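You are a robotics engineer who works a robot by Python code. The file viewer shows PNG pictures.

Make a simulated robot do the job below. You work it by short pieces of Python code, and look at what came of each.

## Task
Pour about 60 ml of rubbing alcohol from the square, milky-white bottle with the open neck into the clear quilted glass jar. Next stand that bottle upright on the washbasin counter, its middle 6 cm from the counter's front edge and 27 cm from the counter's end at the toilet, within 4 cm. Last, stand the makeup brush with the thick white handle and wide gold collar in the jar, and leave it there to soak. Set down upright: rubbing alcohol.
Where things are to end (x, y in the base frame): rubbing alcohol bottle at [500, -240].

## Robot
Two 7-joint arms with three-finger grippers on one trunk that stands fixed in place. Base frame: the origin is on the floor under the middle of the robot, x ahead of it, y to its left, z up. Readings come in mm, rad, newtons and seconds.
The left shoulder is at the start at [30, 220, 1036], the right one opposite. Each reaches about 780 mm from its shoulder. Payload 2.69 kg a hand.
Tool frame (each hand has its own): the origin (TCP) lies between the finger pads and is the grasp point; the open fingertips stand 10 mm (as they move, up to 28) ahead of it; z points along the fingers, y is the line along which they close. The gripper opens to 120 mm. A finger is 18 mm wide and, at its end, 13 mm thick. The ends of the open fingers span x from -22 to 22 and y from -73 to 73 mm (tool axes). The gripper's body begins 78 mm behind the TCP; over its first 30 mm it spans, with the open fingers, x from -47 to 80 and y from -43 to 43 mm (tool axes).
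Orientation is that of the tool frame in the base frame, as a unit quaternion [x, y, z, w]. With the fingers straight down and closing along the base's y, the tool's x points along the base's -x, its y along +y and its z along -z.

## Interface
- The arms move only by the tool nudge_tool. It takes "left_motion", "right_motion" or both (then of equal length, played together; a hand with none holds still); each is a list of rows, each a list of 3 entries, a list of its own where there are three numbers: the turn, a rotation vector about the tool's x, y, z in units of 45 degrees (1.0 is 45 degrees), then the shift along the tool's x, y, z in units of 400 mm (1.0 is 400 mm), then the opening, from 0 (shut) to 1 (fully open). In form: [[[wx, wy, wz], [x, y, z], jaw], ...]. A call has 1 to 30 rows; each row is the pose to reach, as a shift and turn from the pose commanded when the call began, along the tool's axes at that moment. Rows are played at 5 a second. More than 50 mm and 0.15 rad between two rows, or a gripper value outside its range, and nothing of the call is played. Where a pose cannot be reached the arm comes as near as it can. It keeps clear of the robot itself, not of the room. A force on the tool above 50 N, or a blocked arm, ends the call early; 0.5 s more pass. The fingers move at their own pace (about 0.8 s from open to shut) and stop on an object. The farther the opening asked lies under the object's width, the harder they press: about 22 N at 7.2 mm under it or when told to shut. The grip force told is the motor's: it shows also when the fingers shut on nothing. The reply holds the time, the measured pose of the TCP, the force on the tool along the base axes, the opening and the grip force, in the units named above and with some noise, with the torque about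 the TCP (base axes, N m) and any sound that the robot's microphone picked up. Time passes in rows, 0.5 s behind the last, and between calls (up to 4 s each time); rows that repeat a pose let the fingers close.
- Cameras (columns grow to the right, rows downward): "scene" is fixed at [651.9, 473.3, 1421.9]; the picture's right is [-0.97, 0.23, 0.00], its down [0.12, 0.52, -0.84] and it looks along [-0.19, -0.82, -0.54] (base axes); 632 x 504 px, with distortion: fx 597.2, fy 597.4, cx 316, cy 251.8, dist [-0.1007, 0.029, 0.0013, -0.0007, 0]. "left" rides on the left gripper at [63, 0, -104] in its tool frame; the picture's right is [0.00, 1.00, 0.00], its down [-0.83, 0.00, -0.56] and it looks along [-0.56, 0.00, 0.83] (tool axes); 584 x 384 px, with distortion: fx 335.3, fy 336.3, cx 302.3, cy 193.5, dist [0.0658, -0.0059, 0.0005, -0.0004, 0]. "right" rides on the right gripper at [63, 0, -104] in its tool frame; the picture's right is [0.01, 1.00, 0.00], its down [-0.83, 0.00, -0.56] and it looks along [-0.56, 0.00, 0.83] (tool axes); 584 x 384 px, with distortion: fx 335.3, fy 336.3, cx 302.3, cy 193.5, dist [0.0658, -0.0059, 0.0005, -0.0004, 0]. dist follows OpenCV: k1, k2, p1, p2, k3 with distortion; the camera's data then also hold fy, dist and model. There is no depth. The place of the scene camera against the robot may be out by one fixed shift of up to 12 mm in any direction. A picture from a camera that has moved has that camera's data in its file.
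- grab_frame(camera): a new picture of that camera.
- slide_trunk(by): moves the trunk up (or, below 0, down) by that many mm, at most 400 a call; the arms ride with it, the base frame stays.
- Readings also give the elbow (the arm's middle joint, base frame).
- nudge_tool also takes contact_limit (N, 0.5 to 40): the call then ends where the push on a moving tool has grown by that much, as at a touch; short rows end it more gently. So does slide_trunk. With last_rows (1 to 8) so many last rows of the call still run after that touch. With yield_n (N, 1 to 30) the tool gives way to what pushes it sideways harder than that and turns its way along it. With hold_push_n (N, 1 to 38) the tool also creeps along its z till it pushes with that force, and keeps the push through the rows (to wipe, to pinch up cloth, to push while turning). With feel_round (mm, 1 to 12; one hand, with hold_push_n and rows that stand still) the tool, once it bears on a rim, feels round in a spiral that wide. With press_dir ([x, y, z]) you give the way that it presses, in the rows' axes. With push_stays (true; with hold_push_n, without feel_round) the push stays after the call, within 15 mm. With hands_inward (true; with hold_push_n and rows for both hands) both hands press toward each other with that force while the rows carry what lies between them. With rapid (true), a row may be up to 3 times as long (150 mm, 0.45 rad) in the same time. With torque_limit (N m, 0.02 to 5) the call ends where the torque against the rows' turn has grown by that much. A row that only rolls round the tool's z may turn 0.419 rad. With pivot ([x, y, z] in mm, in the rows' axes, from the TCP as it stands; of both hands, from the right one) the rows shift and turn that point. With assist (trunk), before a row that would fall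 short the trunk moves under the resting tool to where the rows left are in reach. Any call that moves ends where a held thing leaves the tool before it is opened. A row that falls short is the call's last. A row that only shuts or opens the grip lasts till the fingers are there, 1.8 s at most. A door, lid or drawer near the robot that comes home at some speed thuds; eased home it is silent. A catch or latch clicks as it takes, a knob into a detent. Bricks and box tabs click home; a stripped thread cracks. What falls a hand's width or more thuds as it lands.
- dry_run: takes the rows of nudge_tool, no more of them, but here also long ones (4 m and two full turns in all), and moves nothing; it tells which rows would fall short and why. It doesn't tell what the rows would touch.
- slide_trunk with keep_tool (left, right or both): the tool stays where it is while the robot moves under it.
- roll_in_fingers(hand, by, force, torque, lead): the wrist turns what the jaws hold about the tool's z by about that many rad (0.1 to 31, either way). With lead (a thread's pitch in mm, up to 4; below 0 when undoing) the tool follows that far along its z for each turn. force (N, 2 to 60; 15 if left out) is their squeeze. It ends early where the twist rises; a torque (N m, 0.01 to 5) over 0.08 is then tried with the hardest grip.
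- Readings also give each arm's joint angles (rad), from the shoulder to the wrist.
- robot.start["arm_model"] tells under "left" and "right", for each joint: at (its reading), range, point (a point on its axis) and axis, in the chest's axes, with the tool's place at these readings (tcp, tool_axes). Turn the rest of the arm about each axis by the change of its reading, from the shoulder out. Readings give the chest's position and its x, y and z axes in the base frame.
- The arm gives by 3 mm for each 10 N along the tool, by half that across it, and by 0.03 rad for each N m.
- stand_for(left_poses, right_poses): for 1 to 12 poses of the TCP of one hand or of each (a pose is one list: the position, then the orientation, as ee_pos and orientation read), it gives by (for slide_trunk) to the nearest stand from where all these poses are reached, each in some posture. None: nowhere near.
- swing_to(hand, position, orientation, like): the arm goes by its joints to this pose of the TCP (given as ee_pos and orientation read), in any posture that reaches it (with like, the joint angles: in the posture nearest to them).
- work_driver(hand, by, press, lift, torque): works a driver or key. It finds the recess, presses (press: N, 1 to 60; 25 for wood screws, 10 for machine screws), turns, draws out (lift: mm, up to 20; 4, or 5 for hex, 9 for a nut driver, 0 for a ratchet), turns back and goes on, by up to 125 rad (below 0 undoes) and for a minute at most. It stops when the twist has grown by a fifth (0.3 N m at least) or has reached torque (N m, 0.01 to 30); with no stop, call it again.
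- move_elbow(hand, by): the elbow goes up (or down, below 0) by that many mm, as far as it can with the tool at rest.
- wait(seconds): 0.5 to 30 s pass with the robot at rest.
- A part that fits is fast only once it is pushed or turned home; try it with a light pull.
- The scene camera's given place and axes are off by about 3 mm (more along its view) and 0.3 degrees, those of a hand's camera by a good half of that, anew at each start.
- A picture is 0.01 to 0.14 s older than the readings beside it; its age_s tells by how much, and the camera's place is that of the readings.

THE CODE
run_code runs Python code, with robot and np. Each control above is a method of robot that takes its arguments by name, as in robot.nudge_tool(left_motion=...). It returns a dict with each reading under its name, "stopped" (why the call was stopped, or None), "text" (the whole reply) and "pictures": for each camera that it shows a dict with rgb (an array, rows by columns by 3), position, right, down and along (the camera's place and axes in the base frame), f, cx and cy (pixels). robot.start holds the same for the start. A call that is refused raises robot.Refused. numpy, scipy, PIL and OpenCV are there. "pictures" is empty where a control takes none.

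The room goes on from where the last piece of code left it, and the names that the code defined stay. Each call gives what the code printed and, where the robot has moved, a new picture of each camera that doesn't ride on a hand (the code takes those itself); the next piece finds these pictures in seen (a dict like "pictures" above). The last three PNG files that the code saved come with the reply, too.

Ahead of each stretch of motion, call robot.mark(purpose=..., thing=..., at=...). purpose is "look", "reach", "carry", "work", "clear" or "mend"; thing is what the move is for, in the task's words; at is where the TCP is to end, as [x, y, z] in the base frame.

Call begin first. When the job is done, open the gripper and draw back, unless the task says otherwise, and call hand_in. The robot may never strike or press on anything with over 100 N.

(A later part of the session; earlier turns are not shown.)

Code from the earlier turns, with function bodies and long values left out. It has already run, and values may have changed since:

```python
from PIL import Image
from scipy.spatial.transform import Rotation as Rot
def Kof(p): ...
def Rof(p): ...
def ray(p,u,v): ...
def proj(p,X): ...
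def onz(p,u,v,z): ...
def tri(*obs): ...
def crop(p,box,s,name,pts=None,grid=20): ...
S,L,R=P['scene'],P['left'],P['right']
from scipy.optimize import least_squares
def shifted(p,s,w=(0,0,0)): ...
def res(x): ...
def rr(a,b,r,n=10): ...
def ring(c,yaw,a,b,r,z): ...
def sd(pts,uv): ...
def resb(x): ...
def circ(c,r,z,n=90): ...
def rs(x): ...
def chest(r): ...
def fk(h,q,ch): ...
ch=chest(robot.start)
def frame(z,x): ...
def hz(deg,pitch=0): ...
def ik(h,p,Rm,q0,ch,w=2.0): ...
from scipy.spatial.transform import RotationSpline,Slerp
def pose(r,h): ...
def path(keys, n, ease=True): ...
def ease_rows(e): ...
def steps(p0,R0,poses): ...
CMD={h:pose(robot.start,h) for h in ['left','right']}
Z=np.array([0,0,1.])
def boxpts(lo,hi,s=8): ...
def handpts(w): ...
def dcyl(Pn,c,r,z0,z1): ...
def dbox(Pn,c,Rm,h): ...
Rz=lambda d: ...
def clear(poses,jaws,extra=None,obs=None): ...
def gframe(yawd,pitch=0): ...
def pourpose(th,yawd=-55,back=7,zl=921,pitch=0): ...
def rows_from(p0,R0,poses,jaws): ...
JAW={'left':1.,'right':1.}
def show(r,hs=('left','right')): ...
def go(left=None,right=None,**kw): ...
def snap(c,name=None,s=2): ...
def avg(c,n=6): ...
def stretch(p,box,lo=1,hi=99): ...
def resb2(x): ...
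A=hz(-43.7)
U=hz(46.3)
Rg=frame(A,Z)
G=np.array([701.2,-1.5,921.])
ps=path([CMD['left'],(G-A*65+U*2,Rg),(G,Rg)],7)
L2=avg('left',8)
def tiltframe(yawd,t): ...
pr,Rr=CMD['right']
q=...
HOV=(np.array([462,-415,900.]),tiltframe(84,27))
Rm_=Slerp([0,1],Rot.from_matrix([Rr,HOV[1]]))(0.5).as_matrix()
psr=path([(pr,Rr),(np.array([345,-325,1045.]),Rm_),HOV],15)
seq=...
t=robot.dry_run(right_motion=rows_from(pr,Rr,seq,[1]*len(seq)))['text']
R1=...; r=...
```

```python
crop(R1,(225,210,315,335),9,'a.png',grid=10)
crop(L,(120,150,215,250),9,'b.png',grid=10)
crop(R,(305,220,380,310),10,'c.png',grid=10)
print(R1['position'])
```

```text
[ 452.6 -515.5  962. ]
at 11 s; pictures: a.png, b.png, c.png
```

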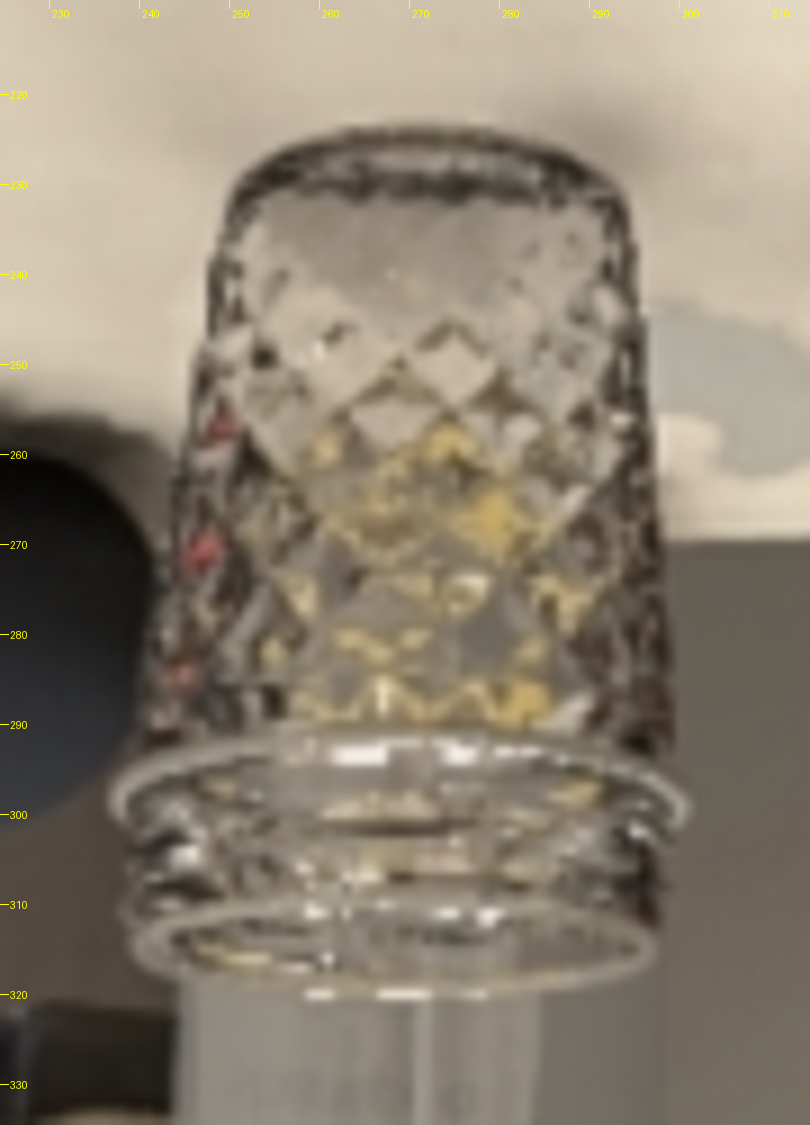

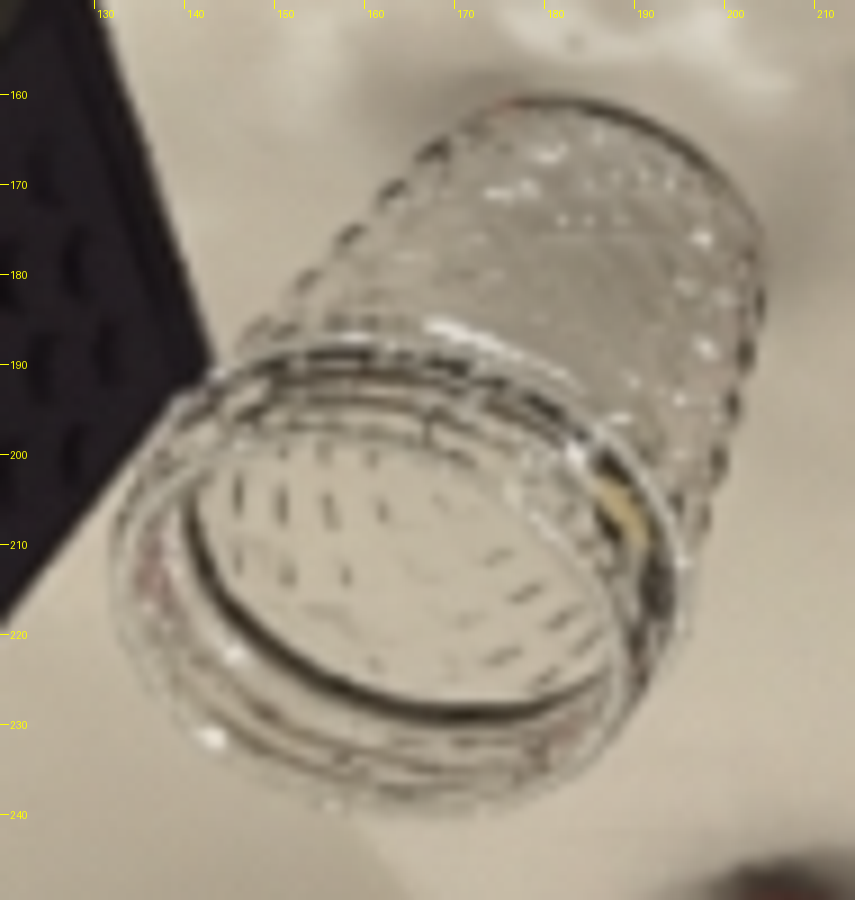

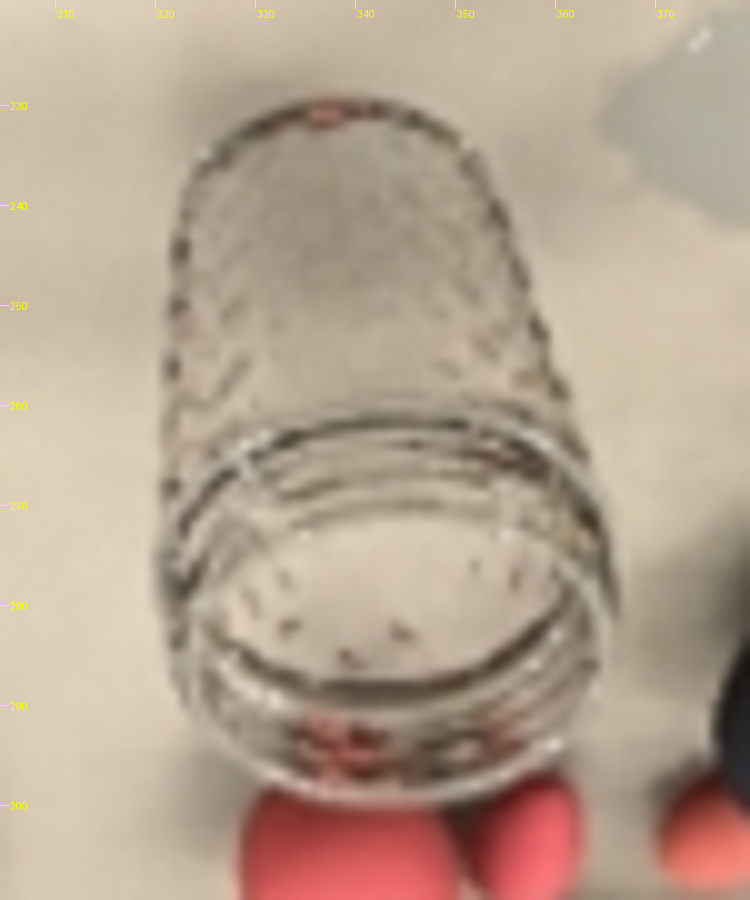

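```python
rim=[(R1,[(238.7,314.5),(297.5,314.5),(268,320.3),(268,309),(250,318.7),(286,318.7)]),(L,[(132,213),(141.5,232.5),(168,240),(185,233),(191,222)]),(R,[(322.3,287),(330,296.5),(342,299.7),(356,296),(365,285)])]
base=[(R1,[(250,230),(258,225),(271,223.3),(284,225),(293.5,230)]),(L,[(180,160),(192,163),(203,175)]),(R,[(325,235),(338,229.3),(350,232.5)])]
def rj(x):
    o=[]
    for p,s in rim: u=proj(p,circ(x[:2],x[2],x[3]));o+=[sd(u,q) for q in s]
    for p,s in base: u=proj(p,circ(x[:2],x[4],x[5]));o+=[sd(u,q) for q in s]
    return np.array(o)
def nj(fun,h): return lambda x:np.array([(fun(x+e)-fun(x-e))/(2*e.sum()) for e in np.diag(h)]).T
fj=least_squares(rj,[523,-137,34,900,30,802],jac=nj(rj,[.2]*6));print(fj.x.round(1),fj.fun.round(1))
jc=fj.x[:2]
for v_,(ul,ur) in {240:(247.5,295.3),250:(246,296.3),260:(244,297.5),270:(242,298.5),285:(239.7,299.3)}.items():
    out=[]
    for uu in (ul,ur):
        o,d=ray(R1,uu,v_);t=((jc-o[:2])@d[:2])/(d[:2]@d[:2]);X=o+d*t;out.append((round(np.linalg.norm(X[:2]-jc),1),round(X[2],1)))
    print(v_,out)
# bottle volume retained against tilt
def mkvox(a,b,r,rn=11.8,zs=168.5,zn=186,H=212):
    xs=np.arange(-a+.25,a,.5);ys=np.arange(-b+.25,b,.5);X,Y=np.meshgrid(xs,ys,indexing='ij');out=[]
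    for z in np.arange(2,H,1.):
        t=np.clip((z-zs)/(zn-zs),0,1);aa,bb,r2=a+(rn-a)*t,b+(rn-b)*t,r+(rn-r)*t
        m=np.hypot(np.maximum(abs(X)-aa+r2,0),np.maximum(abs(Y)-bb+r2,0))<=r2
        out.append(np.c_[xs,np.full(len(xs),z),m.sum(1)*.25e-3])
    return np.vstack(out)
VX=mkvox(37.4,26,14)
def retained(th,head=0,rn=11.8,H=212):
    t=np.radians(th);hh=VX[:,1]*np.cos(t)-VX[:,0]*np.sin(t);return (VX[:,2]*np.clip((H*np.cos(t)-rn*np.sin(t)+head-hh)/.5+.5,0,1)).sum()
print('V0',VX[VX[:,1]<68.3,2].sum(),'cap',VX[:,2].sum())
for th in range(84,96): print(th,round(retained(th)),round(retained(th,2)))
```

```text
[ 526.2 -138.1   31.9  898.    28.2  803.7] [-0.6  1.1 -0.7 -0.1 -0.4  0.2 -0.4 -1.2  0.2  0.5 -1.8  0.5  1.4  1.1  1.4  0.1 -0.3 -0.2 -0.2  0.1  0.9 -0.3  0.2  1.1 -0.1 -0.8 -1. ]
240 [(np.float64(30.1), np.float64(814.7)), (np.float64(27.2), np.float64(812.6))]
250 [(np.float64(30.9), np.float64(827.2)), (np.float64(28.5), np.float64(825.3))]
260 [(np.float64(32.1), np.float64(839.3)), (np.float64(30.1), np.float64(837.5))]
270 [(np.float64(33.4), np.float64(851.0)), (np.float64(31.3), np.float64(849.4))]
285 [(np.float64(34.3), np.float64(867.8)), (np.float64(32.3), np.float64(866.5))]
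V0 249.80949999999999 cap 665.9515000000002
84 336 356
85 316 336
86 297 316
87 277 296
88 257 276
89 237 256
90 218 237
91 198 217
92 178 197
93 159 178
94 139 158
95 119 138
at 11 s; pictures: none, as the robot has not moved
```

```python
J=np.array([525.5,-138,899.])
YP=-52
LIP=np.array([93,-13.,1.8])   # lip in the tool frame
def pourpose(th,yawd=YP,back=6,zl=920):
    a=hz(yawd);u=hz(yawd+90);R_=Rot.from_rotvec(-a*np.radians(th)).as_matrix()@frame(a,Z)
    return np.array([J[0],J[1],zl])-u*back-R_@LIP,R_
botpts=np.vstack([boxpts([-119,-39,-26],[50,39,29.5],6),boxpts([50,-15,-13],[93,15,17],5)])
PP=pourpose(90)[0];print(PP)
END1=(PP+np.array([-6,0,22.]),pourpose(0)[1])
keys=[CMD['left'],(G-A*22+Z*16+U*1,Rg),(np.array([603,103,950.]),gframe(-47)),(np.array([505,118,954.]),gframe(-55)),(np.array([428,40,955.]),gframe(-60)),(np.array([415,-85,955.]),gframe(-57)),END1]
ps=path(keys,24,ease=3)
print(steps(*CMD['left'],ps));print(np.array([p for p,_ in ps]).round())
cl=clear(ps,[.63]*24,extra=botpts);print(cl)
print(clear(ps[2:],[.63]*22,extra=botpts))
tl=[(END1[0]+(PP-END1[0])*np.clip((t-25)/55,0,1),pourpose(t)[1]) for t in np.linspace(0,94,20)]
print(clear(tl,[.63]*20,extra=botpts))
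print(robot.dry_run(left_motion=rows_from(*CMD['left'],ps+tl[3::4],[.55]*29))['text'])
```

```text
[ 446.37874474 -197.5320667   933.        ]
(np.float64(29.0), 0.042)
[[ 699.    1.  924.]
 [ 690.    9.  933.]
 [ 677.   26.  944.]
 [ 659.   48.  950.]
 [ 641.   70.  951.]
 [ 620.   91.  951.]
 [ 596.  107.  950.]
 [ 569.  118.  951.]
 [ 541.  123.  952.]
 [ 512.  120.  954.]
 [ 485.  109.  955.]
 [ 462.   91.  955.]
 [ 444.   69.  955.]
 [ 430.   44.  955.]
 [ 420.   16.  955.]
 [ 414.  -12.  955.]
 [ 412.  -41.  955.]
 [ 413.  -70.  955.]
 [ 417.  -99.  955.]
 [ 422. -127.  955.]
 [ 429. -155.  955.]
 [ 435. -179.  955.]
 [ 439. -193.  955.]
 [ 440. -198.  955.]]
{'shampoo': (21.6, 15), 'jar': (15.0, 20), 'stand': (16.6, 0), 'ball': (8.3, 1), 'counter': (4.0, 0)}
{'shampoo': (21.6, 13), 'jar': (15.0, 18), 'stand': (49.4, 0), 'ball': (10.4, 0), 'counter': (23.8, 0)}
{'shampoo': (56.5, 16), 'jar': (7.6, 16), 'stand': (194.1, 16), 'ball': (130.2, 19), 'counter': (28.8, 4)}
every row is in reach
at 11 s; pictures: scene
```

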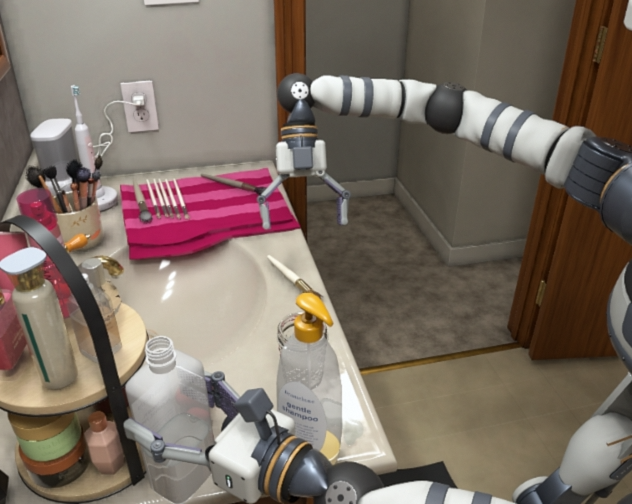

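```python
END1=(PP+np.array([-14,-2,22.]),pourpose(0)[1])
keys=[CMD['left'],(G-A*14+Z*20+U*3,Rg),(np.array([610,108,958.]),gframe(-47)),(np.array([505,122,958.]),gframe(-55)),(np.array([424,40,956.]),gframe(-60)),(np.array([406,-85,955.]),gframe(-57)),END1]
ps=path(keys,24,ease=3)
print(steps(*CMD['left'],ps));print(np.array([p for p,_ in ps]).round()[:8]);print(clear(ps,[.63]*24,extra=botpts))
t=robot.dry_run(left_motion=rows_from(*CMD['left'],ps,[.55]*24))['text'];print(t)
if t.startswith('every'):
    robot.mark(purpose='carry',thing='rubbing alcohol bottle',at=END1[0].tolist())
    r=go(left=(ps,JAW['left']));show(r,['left'])
    L3=avg('left',8);R2=avg('right',4)
    Image.fromarray(L3['rgb']).resize((1168,768),Image.LANCZOS).save('l.png');Image.fromarray(R2['rgb']).resize((1168,768),Image.LANCZOS).save('r.png')
```

```text
(np.float64(30.1), 0.042)
[[700.   1. 925.]
 [695.   8. 938.]
 [684.  24. 953.]
 [668.  48. 961.]
 [650.  72. 962.]
 [629.  94. 960.]
 [605. 111. 958.]
 [577. 123. 957.]]
{'shampoo': (26.1, 15), 'jar': (23.8, 20), 'stand': (15.4, 0), 'ball': (9.6, 0), 'counter': (5.3, 0)}
every row is in reach
t 16.4 stopped None
left [ 432.1 -199.6  955.4] err [-0.3 -0.1  0.4] [-0.18 -0.   -0.01] F [0.0, -0.6, -2.8] T [-0.01, -0.02, 0.01] w 74.6 18.2 q [1.192, 0.108, 1.939, 1.909, -0.093, 0.737, 0.918] elb [265.0, 226.5, 859.5]
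at 16 s; pictures: scene, l.png, r.png
```

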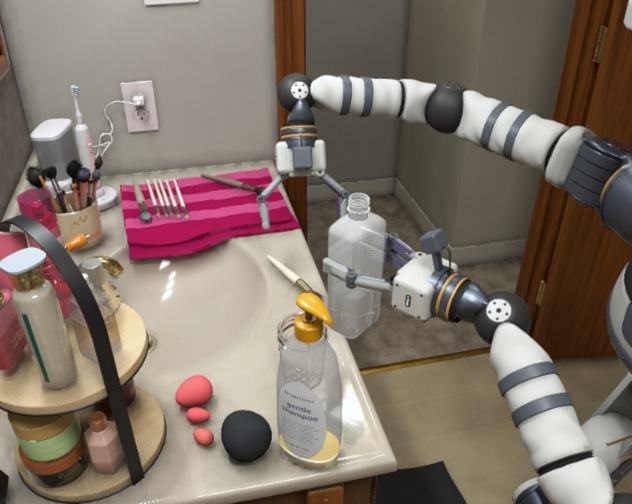

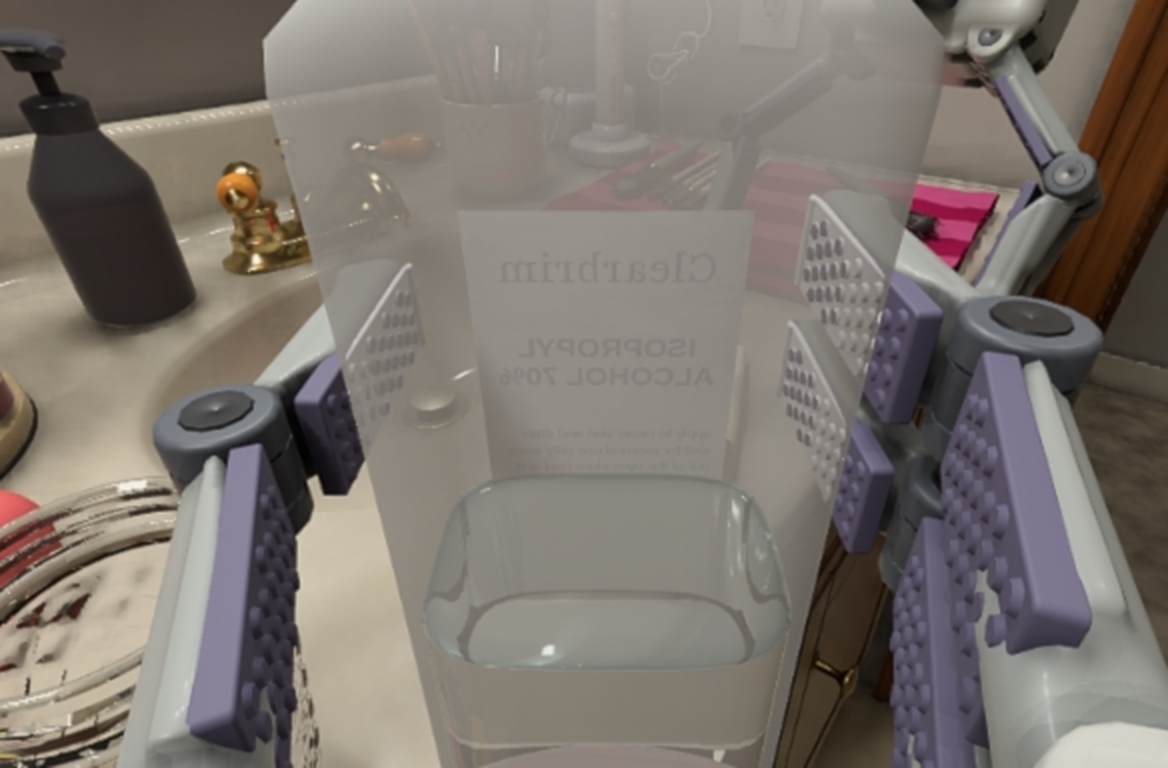

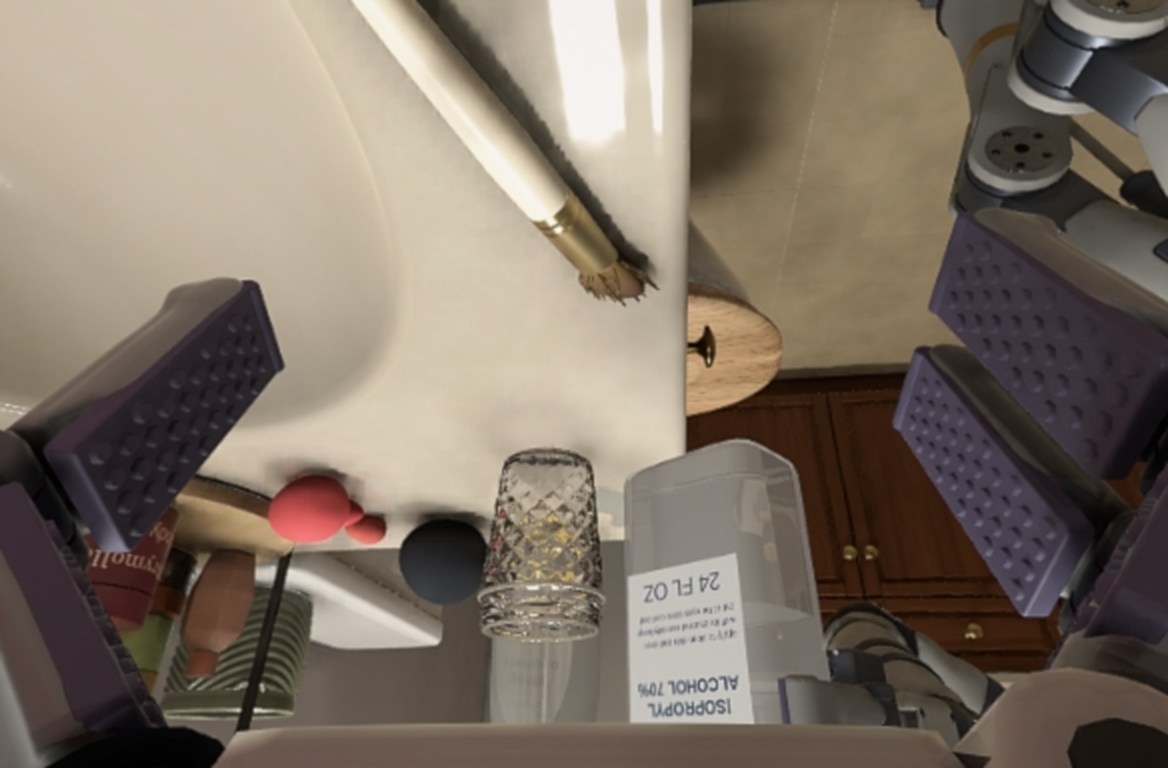

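```python
pl,Rl=pose(r,'left');Sx=snap('scene')
print('mouth predicted',proj(Sx,pl+Rl@[93,0,1.8]))
crop(Sx,(310,180,410,345),6,'a.png',pts=proj(Sx,np.array([pl+Rl@[93,13.8*np.cos(t),1.8+13.8*np.sin(t)] for t in np.linspace(0,6.28,24)])),grid=10)
def tiltpose(t):
    w=np.clip((t-20)/62,0,1);w=w*w*(3-2*w)
    base=pourpose(max(t,82))[0]
    return END1[0]+(base-END1[0])*w,pourpose(t)[1]
vel=np.array([2.5,5,7,7.5,7.5,7.5,7.5,7.5,7,6.5,5.5,4.5,3,2,1,.5]);ths=np.cumsum(vel)/vel.sum()*82
ps=[tiltpose(t) for t in ths]
print(steps(*CMD['left'],ps),clear(ps,[.63]*len(ps),extra=botpts))
t=robot.dry_run(left_motion=rows_from(*CMD['left'],ps+[pourpose(95)],[.55]*(len(ps)+1)))['text'];print(t)
if t.startswith('every'):
    robot.mark(purpose='work',thing='pour rubbing alcohol into the quilted glass jar',at=pourpose(91)[0].tolist())
    r=go(left=(ps,JAW['left']));show(r,['left'])
    w0=robot.wait(seconds=2);print(w0['text'])
    L4=avg('left',6);R3=avg('right',6)
    Image.fromarray(L4['rgb']).resize((1168,768),Image.LANCZOS).save('l.png');crop(R3,(200,200,420,370),5,'r.png',grid=10)
```

```text
mouth predicted [[357.24860507 198.55500242]]
(np.float64(6.7), 0.131) {'shampoo': (57.4, 12), 'jar': (5.1, 10), 'stand': (194.8, 14), 'ball': (131.1, 15), 'counter': (28.9, 3)}
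every row is in reach
t 20.1 stopped None
left [ 445.1 -197.3  919.6] err [-0.6  0.8 -0.3] [-0.1   0.25  0.06] F [-0.7, -0.2, -2.6] T [0.06, -0.08, 0.0] w 74.6 17.8 q [0.763, -0.099, 2.304, 1.824, 0.166, 0.621, 1.576] elb [177.3, 168.5, 787.9]
time: 22.2
left_ee_pos: [445.2, -197.4, 920.1]
left_orientation: [0.683, 0.184, 0.276, 0.65]
left_ft_force: [0.6, 0.3, -2.8]
left_mean force: [-0.05, 0.17, -2.54]
left_ft_torque: [0.07, -0.08, 0.04]
left_gripper_width: 74.6
left_grasp_force: 18.9
left_joint angles: [0.764, -0.099, 2.304, 1.826, 0.166, 0.623, 1.573]
left_elbow: [175.4, 171.2, 788.3]
right_ee_pos: [463.3, -413.6, 897.8]
right_orientation: [-0.65, 0.723, 0.158, 0.173]
right_ft_force: [-0.1, -1.0, -0.4]
right_mean force: [-0.18, 0.0, -0.03]
right_ft_torque: [0.02, 0.05, -0.02]
right_gripper_width: 119.8
right_grasp_force: 0.0
right_joint angles: [2.094, 1.084, 1.426, 1.014, -1.038, -1.646, -1.497]
right_elbow: [188.9, -465.3, 1066.8]
trunk travel left (down, up): [-400.0, 38.0]
chest position: [11.6, 0.2, 1042.6]
chest axes: [[0.9543, 0.0, -0.2989], [0.0, 1.0, 0.0001], [0.2989, -0.0001, 0.9543]]
at 22 s; pictures: scene, a.png, l.png, r.png
```

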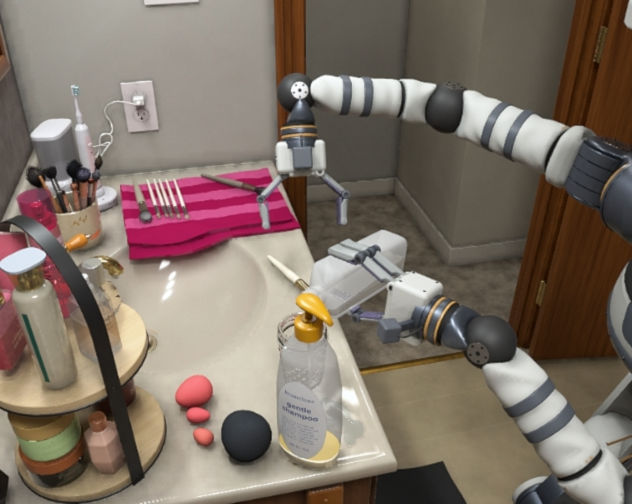

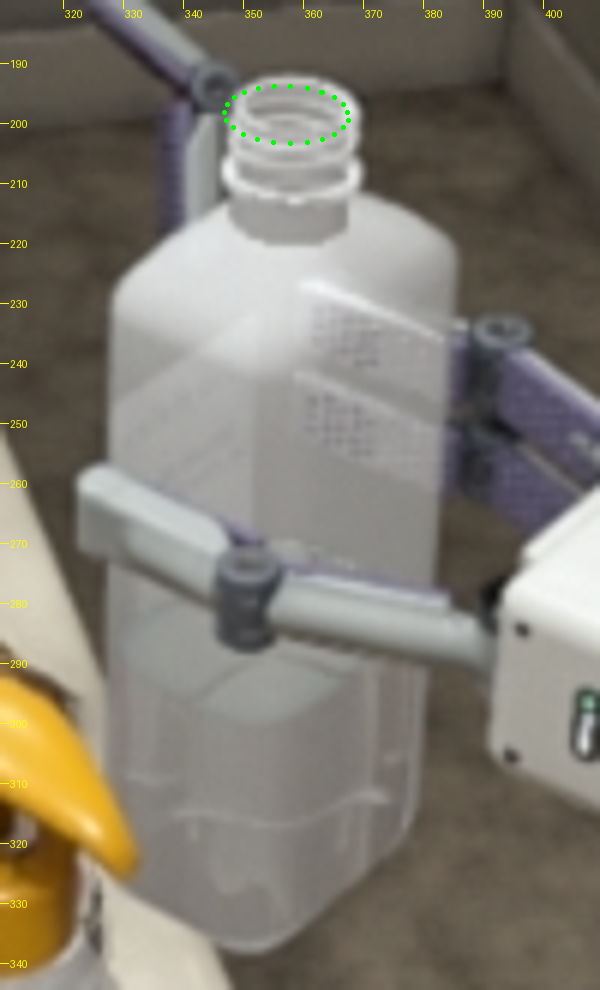

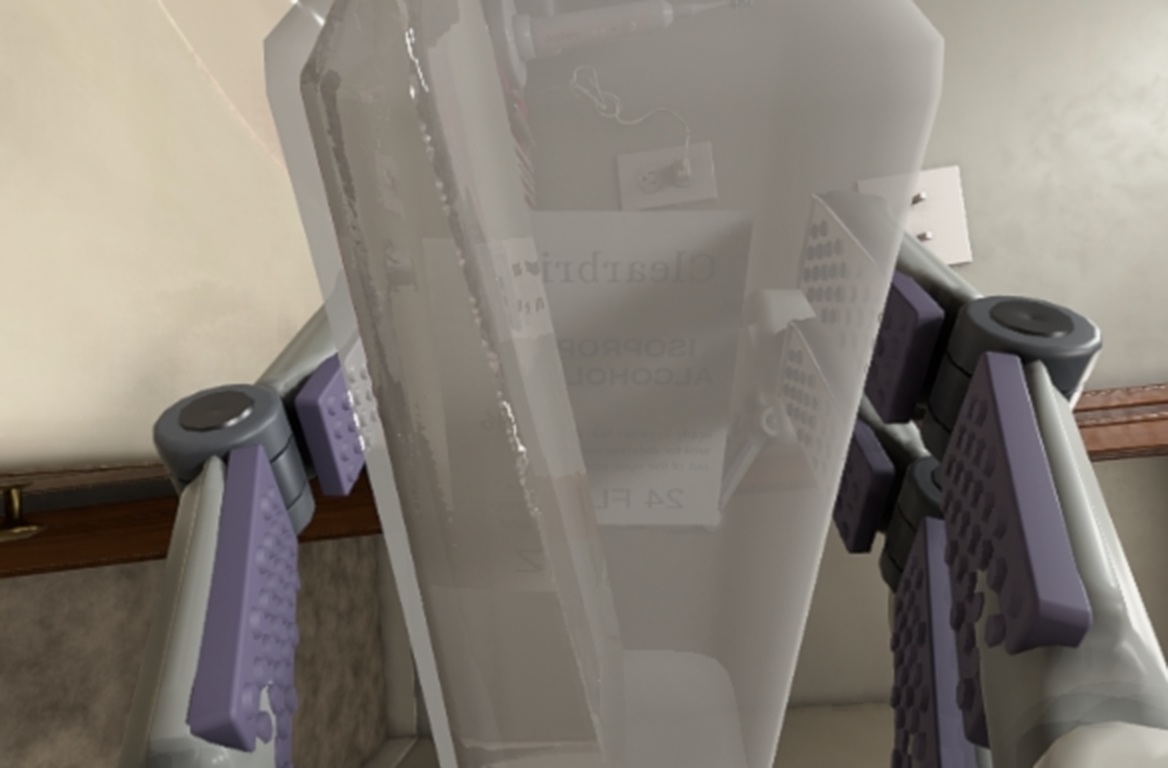

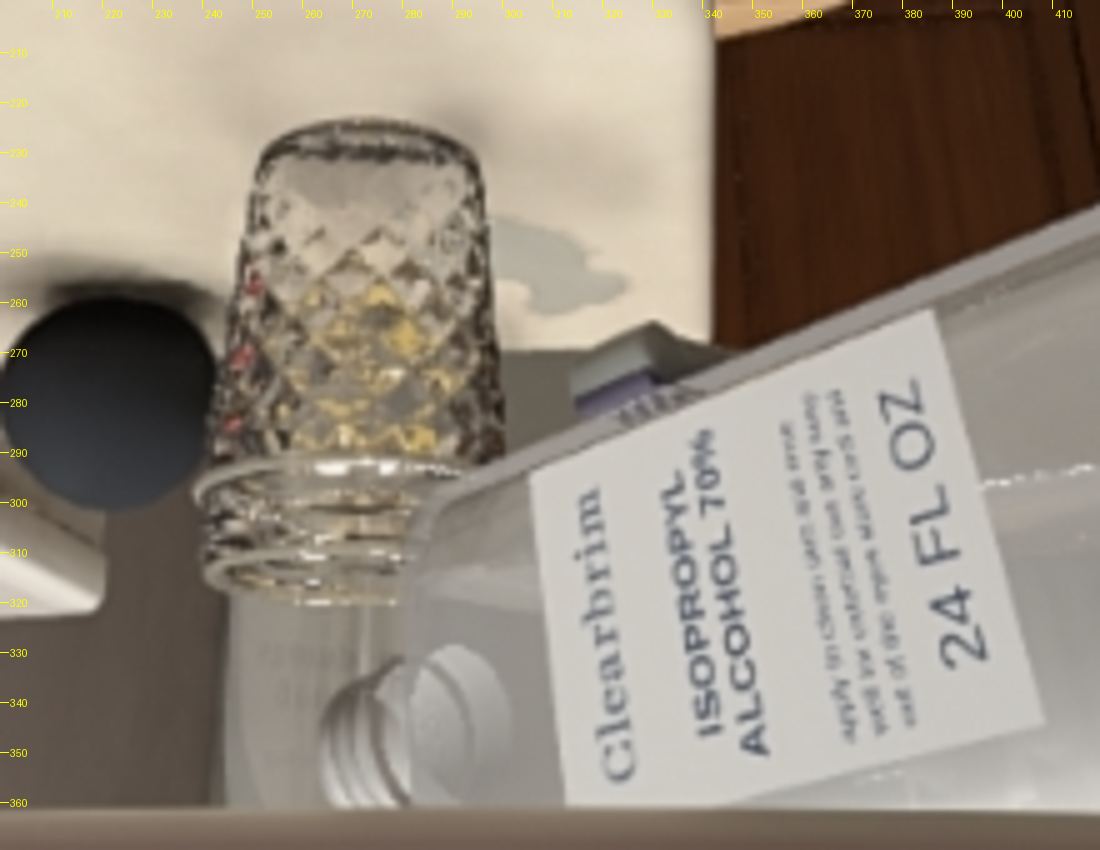

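```python
g=robot.grab_frame(camera='right');print([k for k in g.keys()]);print(g['text'][:300])
pl,Rl=pose(w0,'left')
mouth=np.array([pl+Rl@[93,13.8*np.cos(t),1.8+13.8*np.sin(t)] for t in np.linspace(0,6.28,24)])
crop(R3,(225,280,325,370),10,'a.png',pts=np.r_[proj(R3,mouth),proj(R3,circ(J[:2],32,899,30))],grid=10)
Sx=avg('scene',4);crop(Sx,(265,225,415,365),7,'b.png',pts=np.r_[proj(Sx,mouth),proj(Sx,circ(J[:2],32,899,30))],grid=10)
print('lip',pl+Rl@LIP)
```

```text
['stopped', 'text', 'taken', 'pictures']
taken
lip [ 520.22256489 -140.89466988  920.05075159]
at 22 s; pictures: a.png, b.png
```

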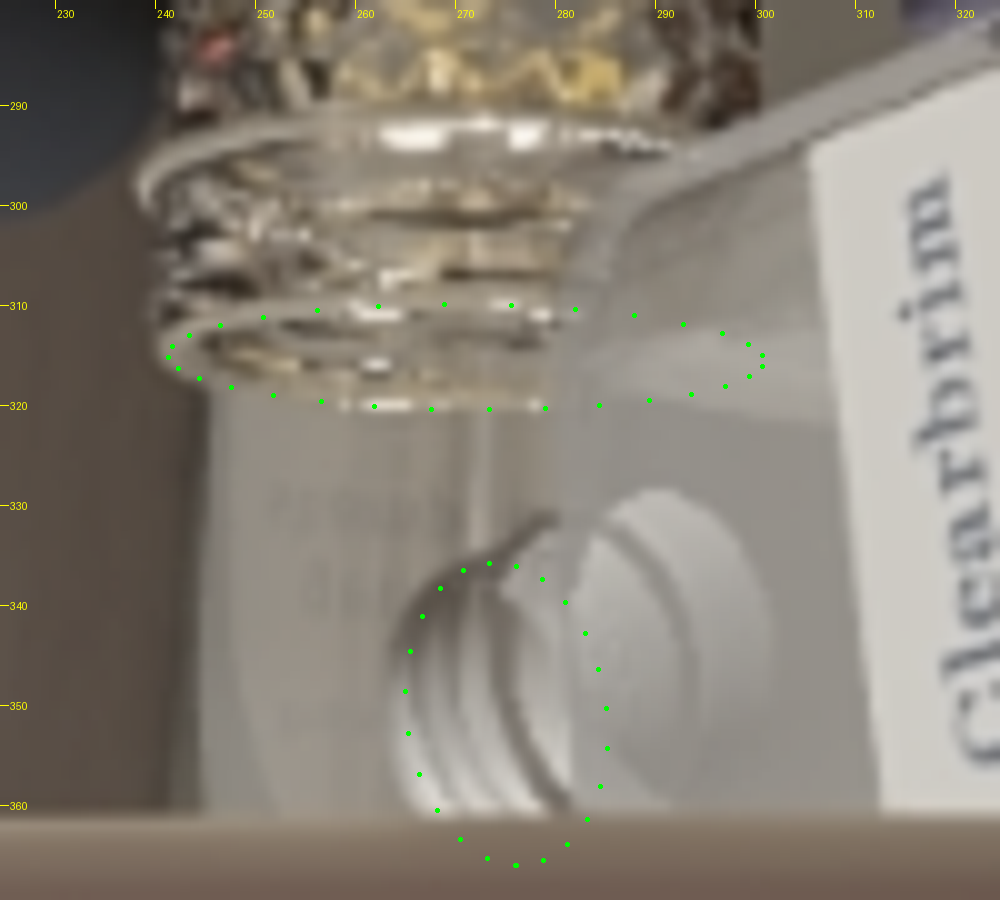

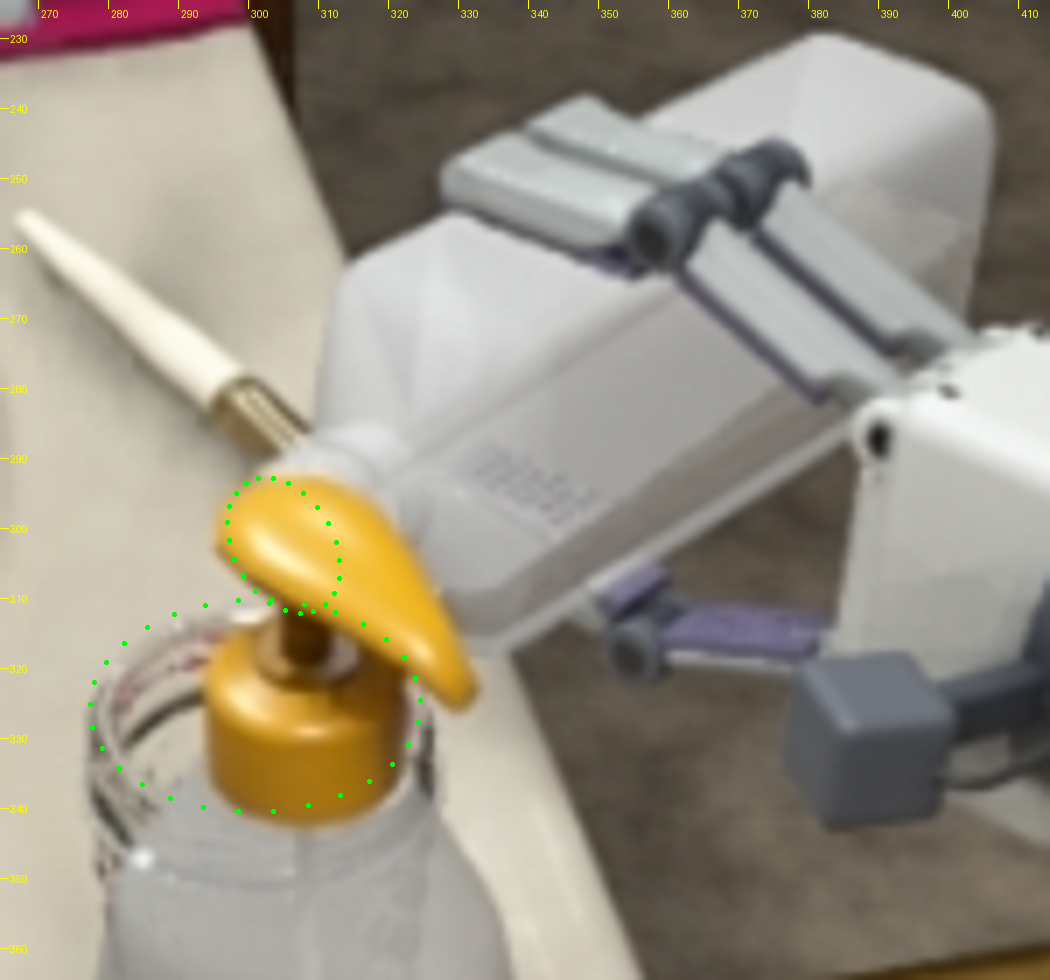

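```python
w1=robot.wait(seconds=4);print(w1['left_mean force'],w1['right_mean force'])
TH=82
def tiltto(t1,n,hold=0):
    global TH
    s=np.sin(np.linspace(0,np.pi/2,n+1)[1:])
    ps=[pourpose(TH+(t1-TH)*k) for k in s]+[pourpose(t1)]*hold
    r=go(left=(ps,JAW['left']));TH=t1
    pl,Rl=pose(r,'left');print('t',r['time'],r['stopped'],'tilt',np.degrees(np.arccos(Rl[2,0])).round(2),'lip',(pl+Rl@LIP).round(1),'F',r.get('left_mean force'),r['left_ft_force'],r['left_ft_torque'],[l for l in r['text'].split('\n') if 'sound' in l.lower()])
    return r
def look(n=3):
    l=avg('left',n);rr_=avg('right',n)
    Image.fromarray(l['rgb']).resize((1168,768),Image.LANCZOS).save('l.png');crop(rr_,(220,210,340,365),7,'r.png',grid=10);return l,rr_
r=tiltto(88,8,3);L5,R5=look()
```

```text
[0.07, 0.01, -2.43] [0.02, 0.05, -0.01]
t 28.4 None tilt 87.67 lip [ 519.5 -140.8  921.1] F [0.1, -0.12, -2.31] [-0.9, -0.9, -2.4] [0.05, -0.07, -0.01] []
at 29 s; pictures: scene, l.png, r.png
```

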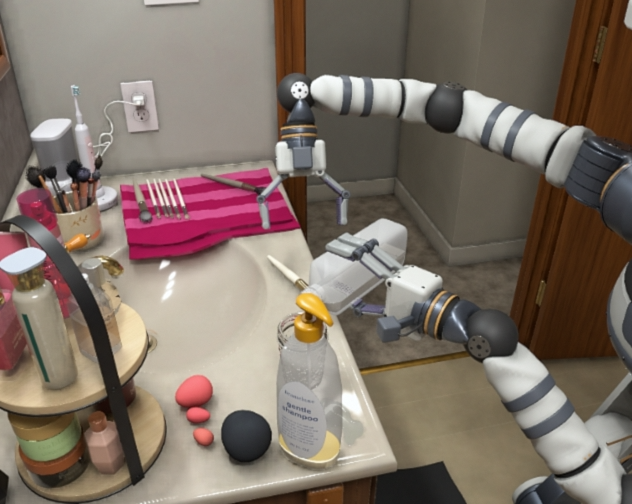

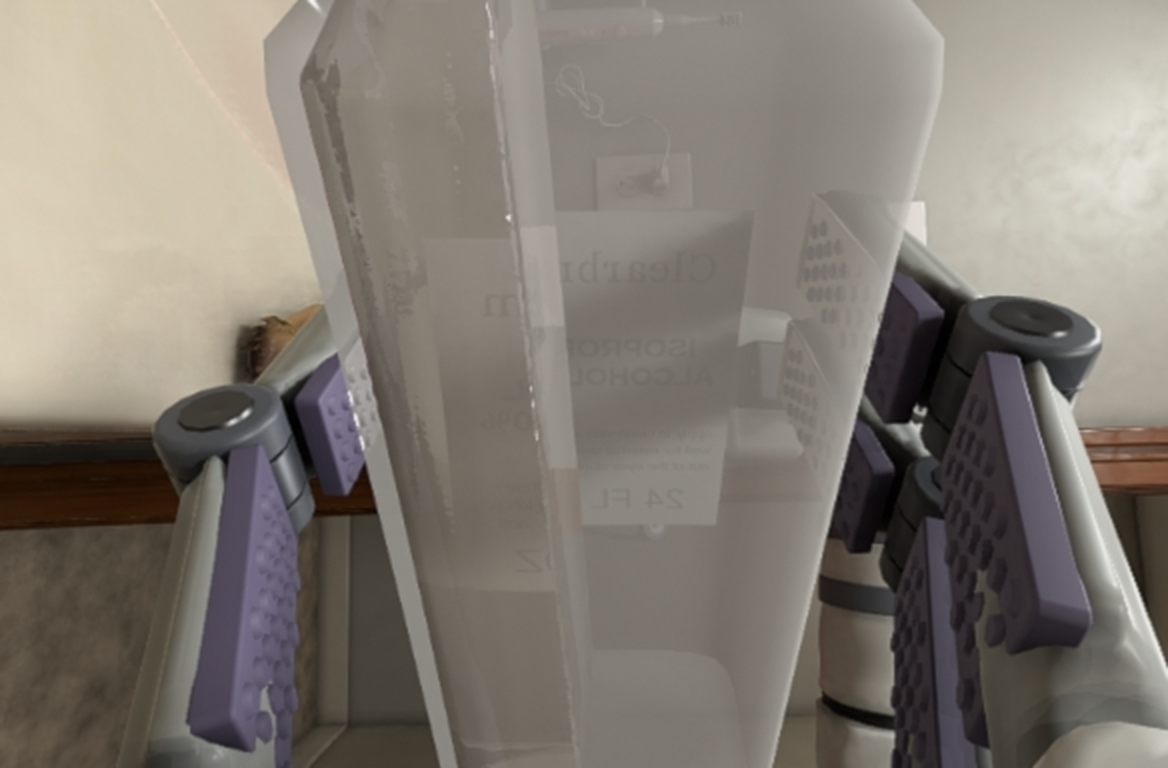

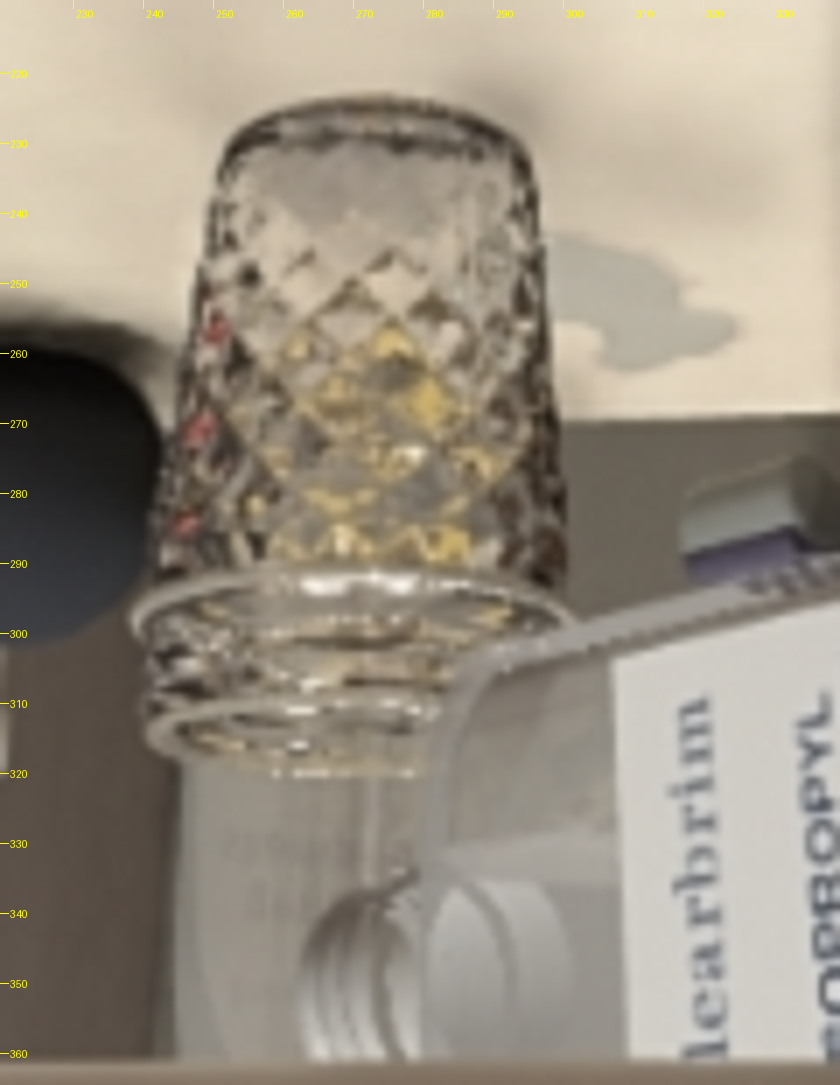

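```python
def tool_pt(p,ps_,u,v,zt):
    pl,Rl=ps_;o,d=ray(p,u,v);o=Rl.T@(o-pl);d=Rl.T@d;X=o+d*(zt-o[2])/d[2];return X,pl+Rl@X
PL5=pose(r,'left')
for uv in [(245.5,10),(249,55),(254.5,110),(261,165),(268.5,218),(288,370)]: print('near',[a.round(1) for a in tool_pt(L5,PL5,*uv,-23.5)])
for uv in [(270,10),(277.5,115),(282,165),(287,232),(290,262),(295,330)]: print('far',[a.round(1) for a in tool_pt(L5,PL5,*uv,27.5)])
crop(stretch(L5,(200,0,320,384)),(130,0,330,200),5,'a.png',grid=10)
crop(stretch(L5,(200,0,320,384)),(170,184,370,384),5,'b.png',grid=10)
print(np.abs(R5['rgb'].astype(int)-R3['rgb'])[222:262,250:295].mean())
```

```text
near [array([ 55.6, -12.8, -23.5]), array([ 474.5, -143.8,  919.9])]
near [array([ 47. , -12.9, -23.5]), array([ 467.7, -149.1,  919.4])]
near [array([ 34.4, -12.8, -23.5]), array([ 457.8, -156.8,  919. ])]
near [array([ 19.1, -12.4, -23.5]), array([ 445.7, -166.3,  918.8])]
near [array([  0.9, -11.4, -23.5]), array([ 431.4, -177.5,  919. ])]
near [array([-81.7,  -7.7, -23.5]), array([ 366.2, -228.4,  919.4])]
far [array([ 50.7, -11.8,  27.5]), array([ 502. , -187. ,  920.4])]
far [array([ 14. , -11.1,  27.5]), array([ 473.1, -209.7,  919.7])]
far [array([ -9. , -10.1,  27.5]), array([ 454.9, -223.8,  919.7])]
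far [array([-47.8,  -9. ,  27.5]), array([ 424.3, -247.7,  919.2])]
far [array([-68.9,  -8. ,  27.5]), array([ 407.7, -260.7,  919.3])]
far [array([-128.5,   -6.2,   27.5]), array([ 360.7, -297.4,  918.7])]
4.112962962962963
at 29 s; pictures: a.png, b.png
```

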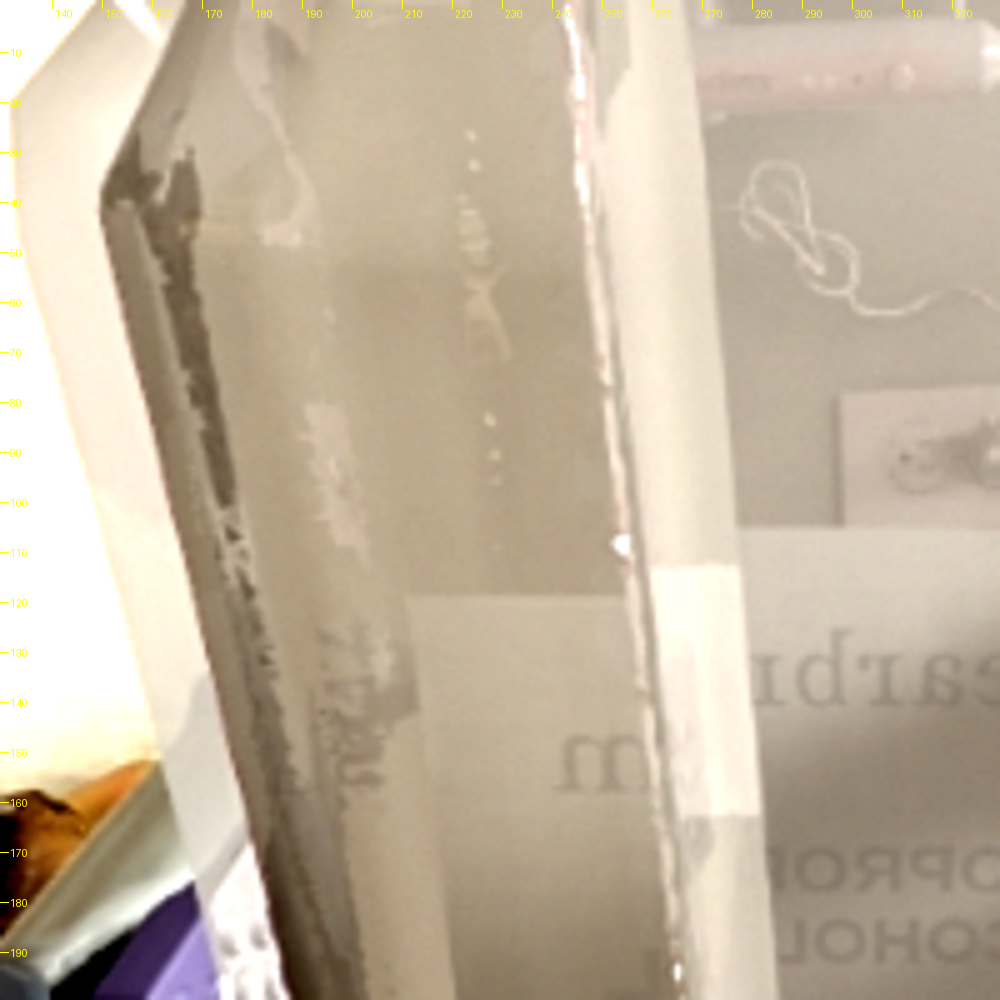

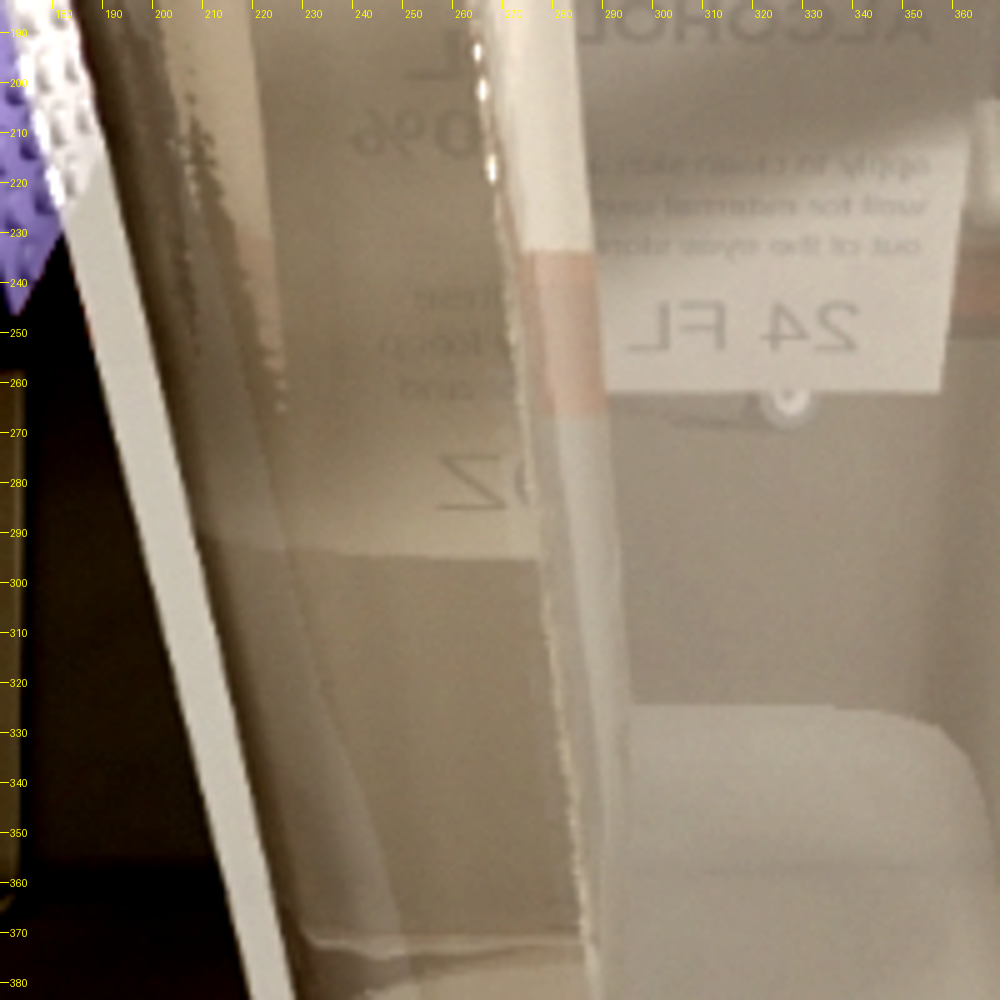

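```python
crop(stretch(L3,(220,230,390,380)),(195,220,415,384),5,'a.png',grid=10)
crop(stretch(L2,(220,230,390,380)),(195,220,415,384),5,'b.png',grid=10)
```

```text
at 29 s; pictures: a.png, b.png
```

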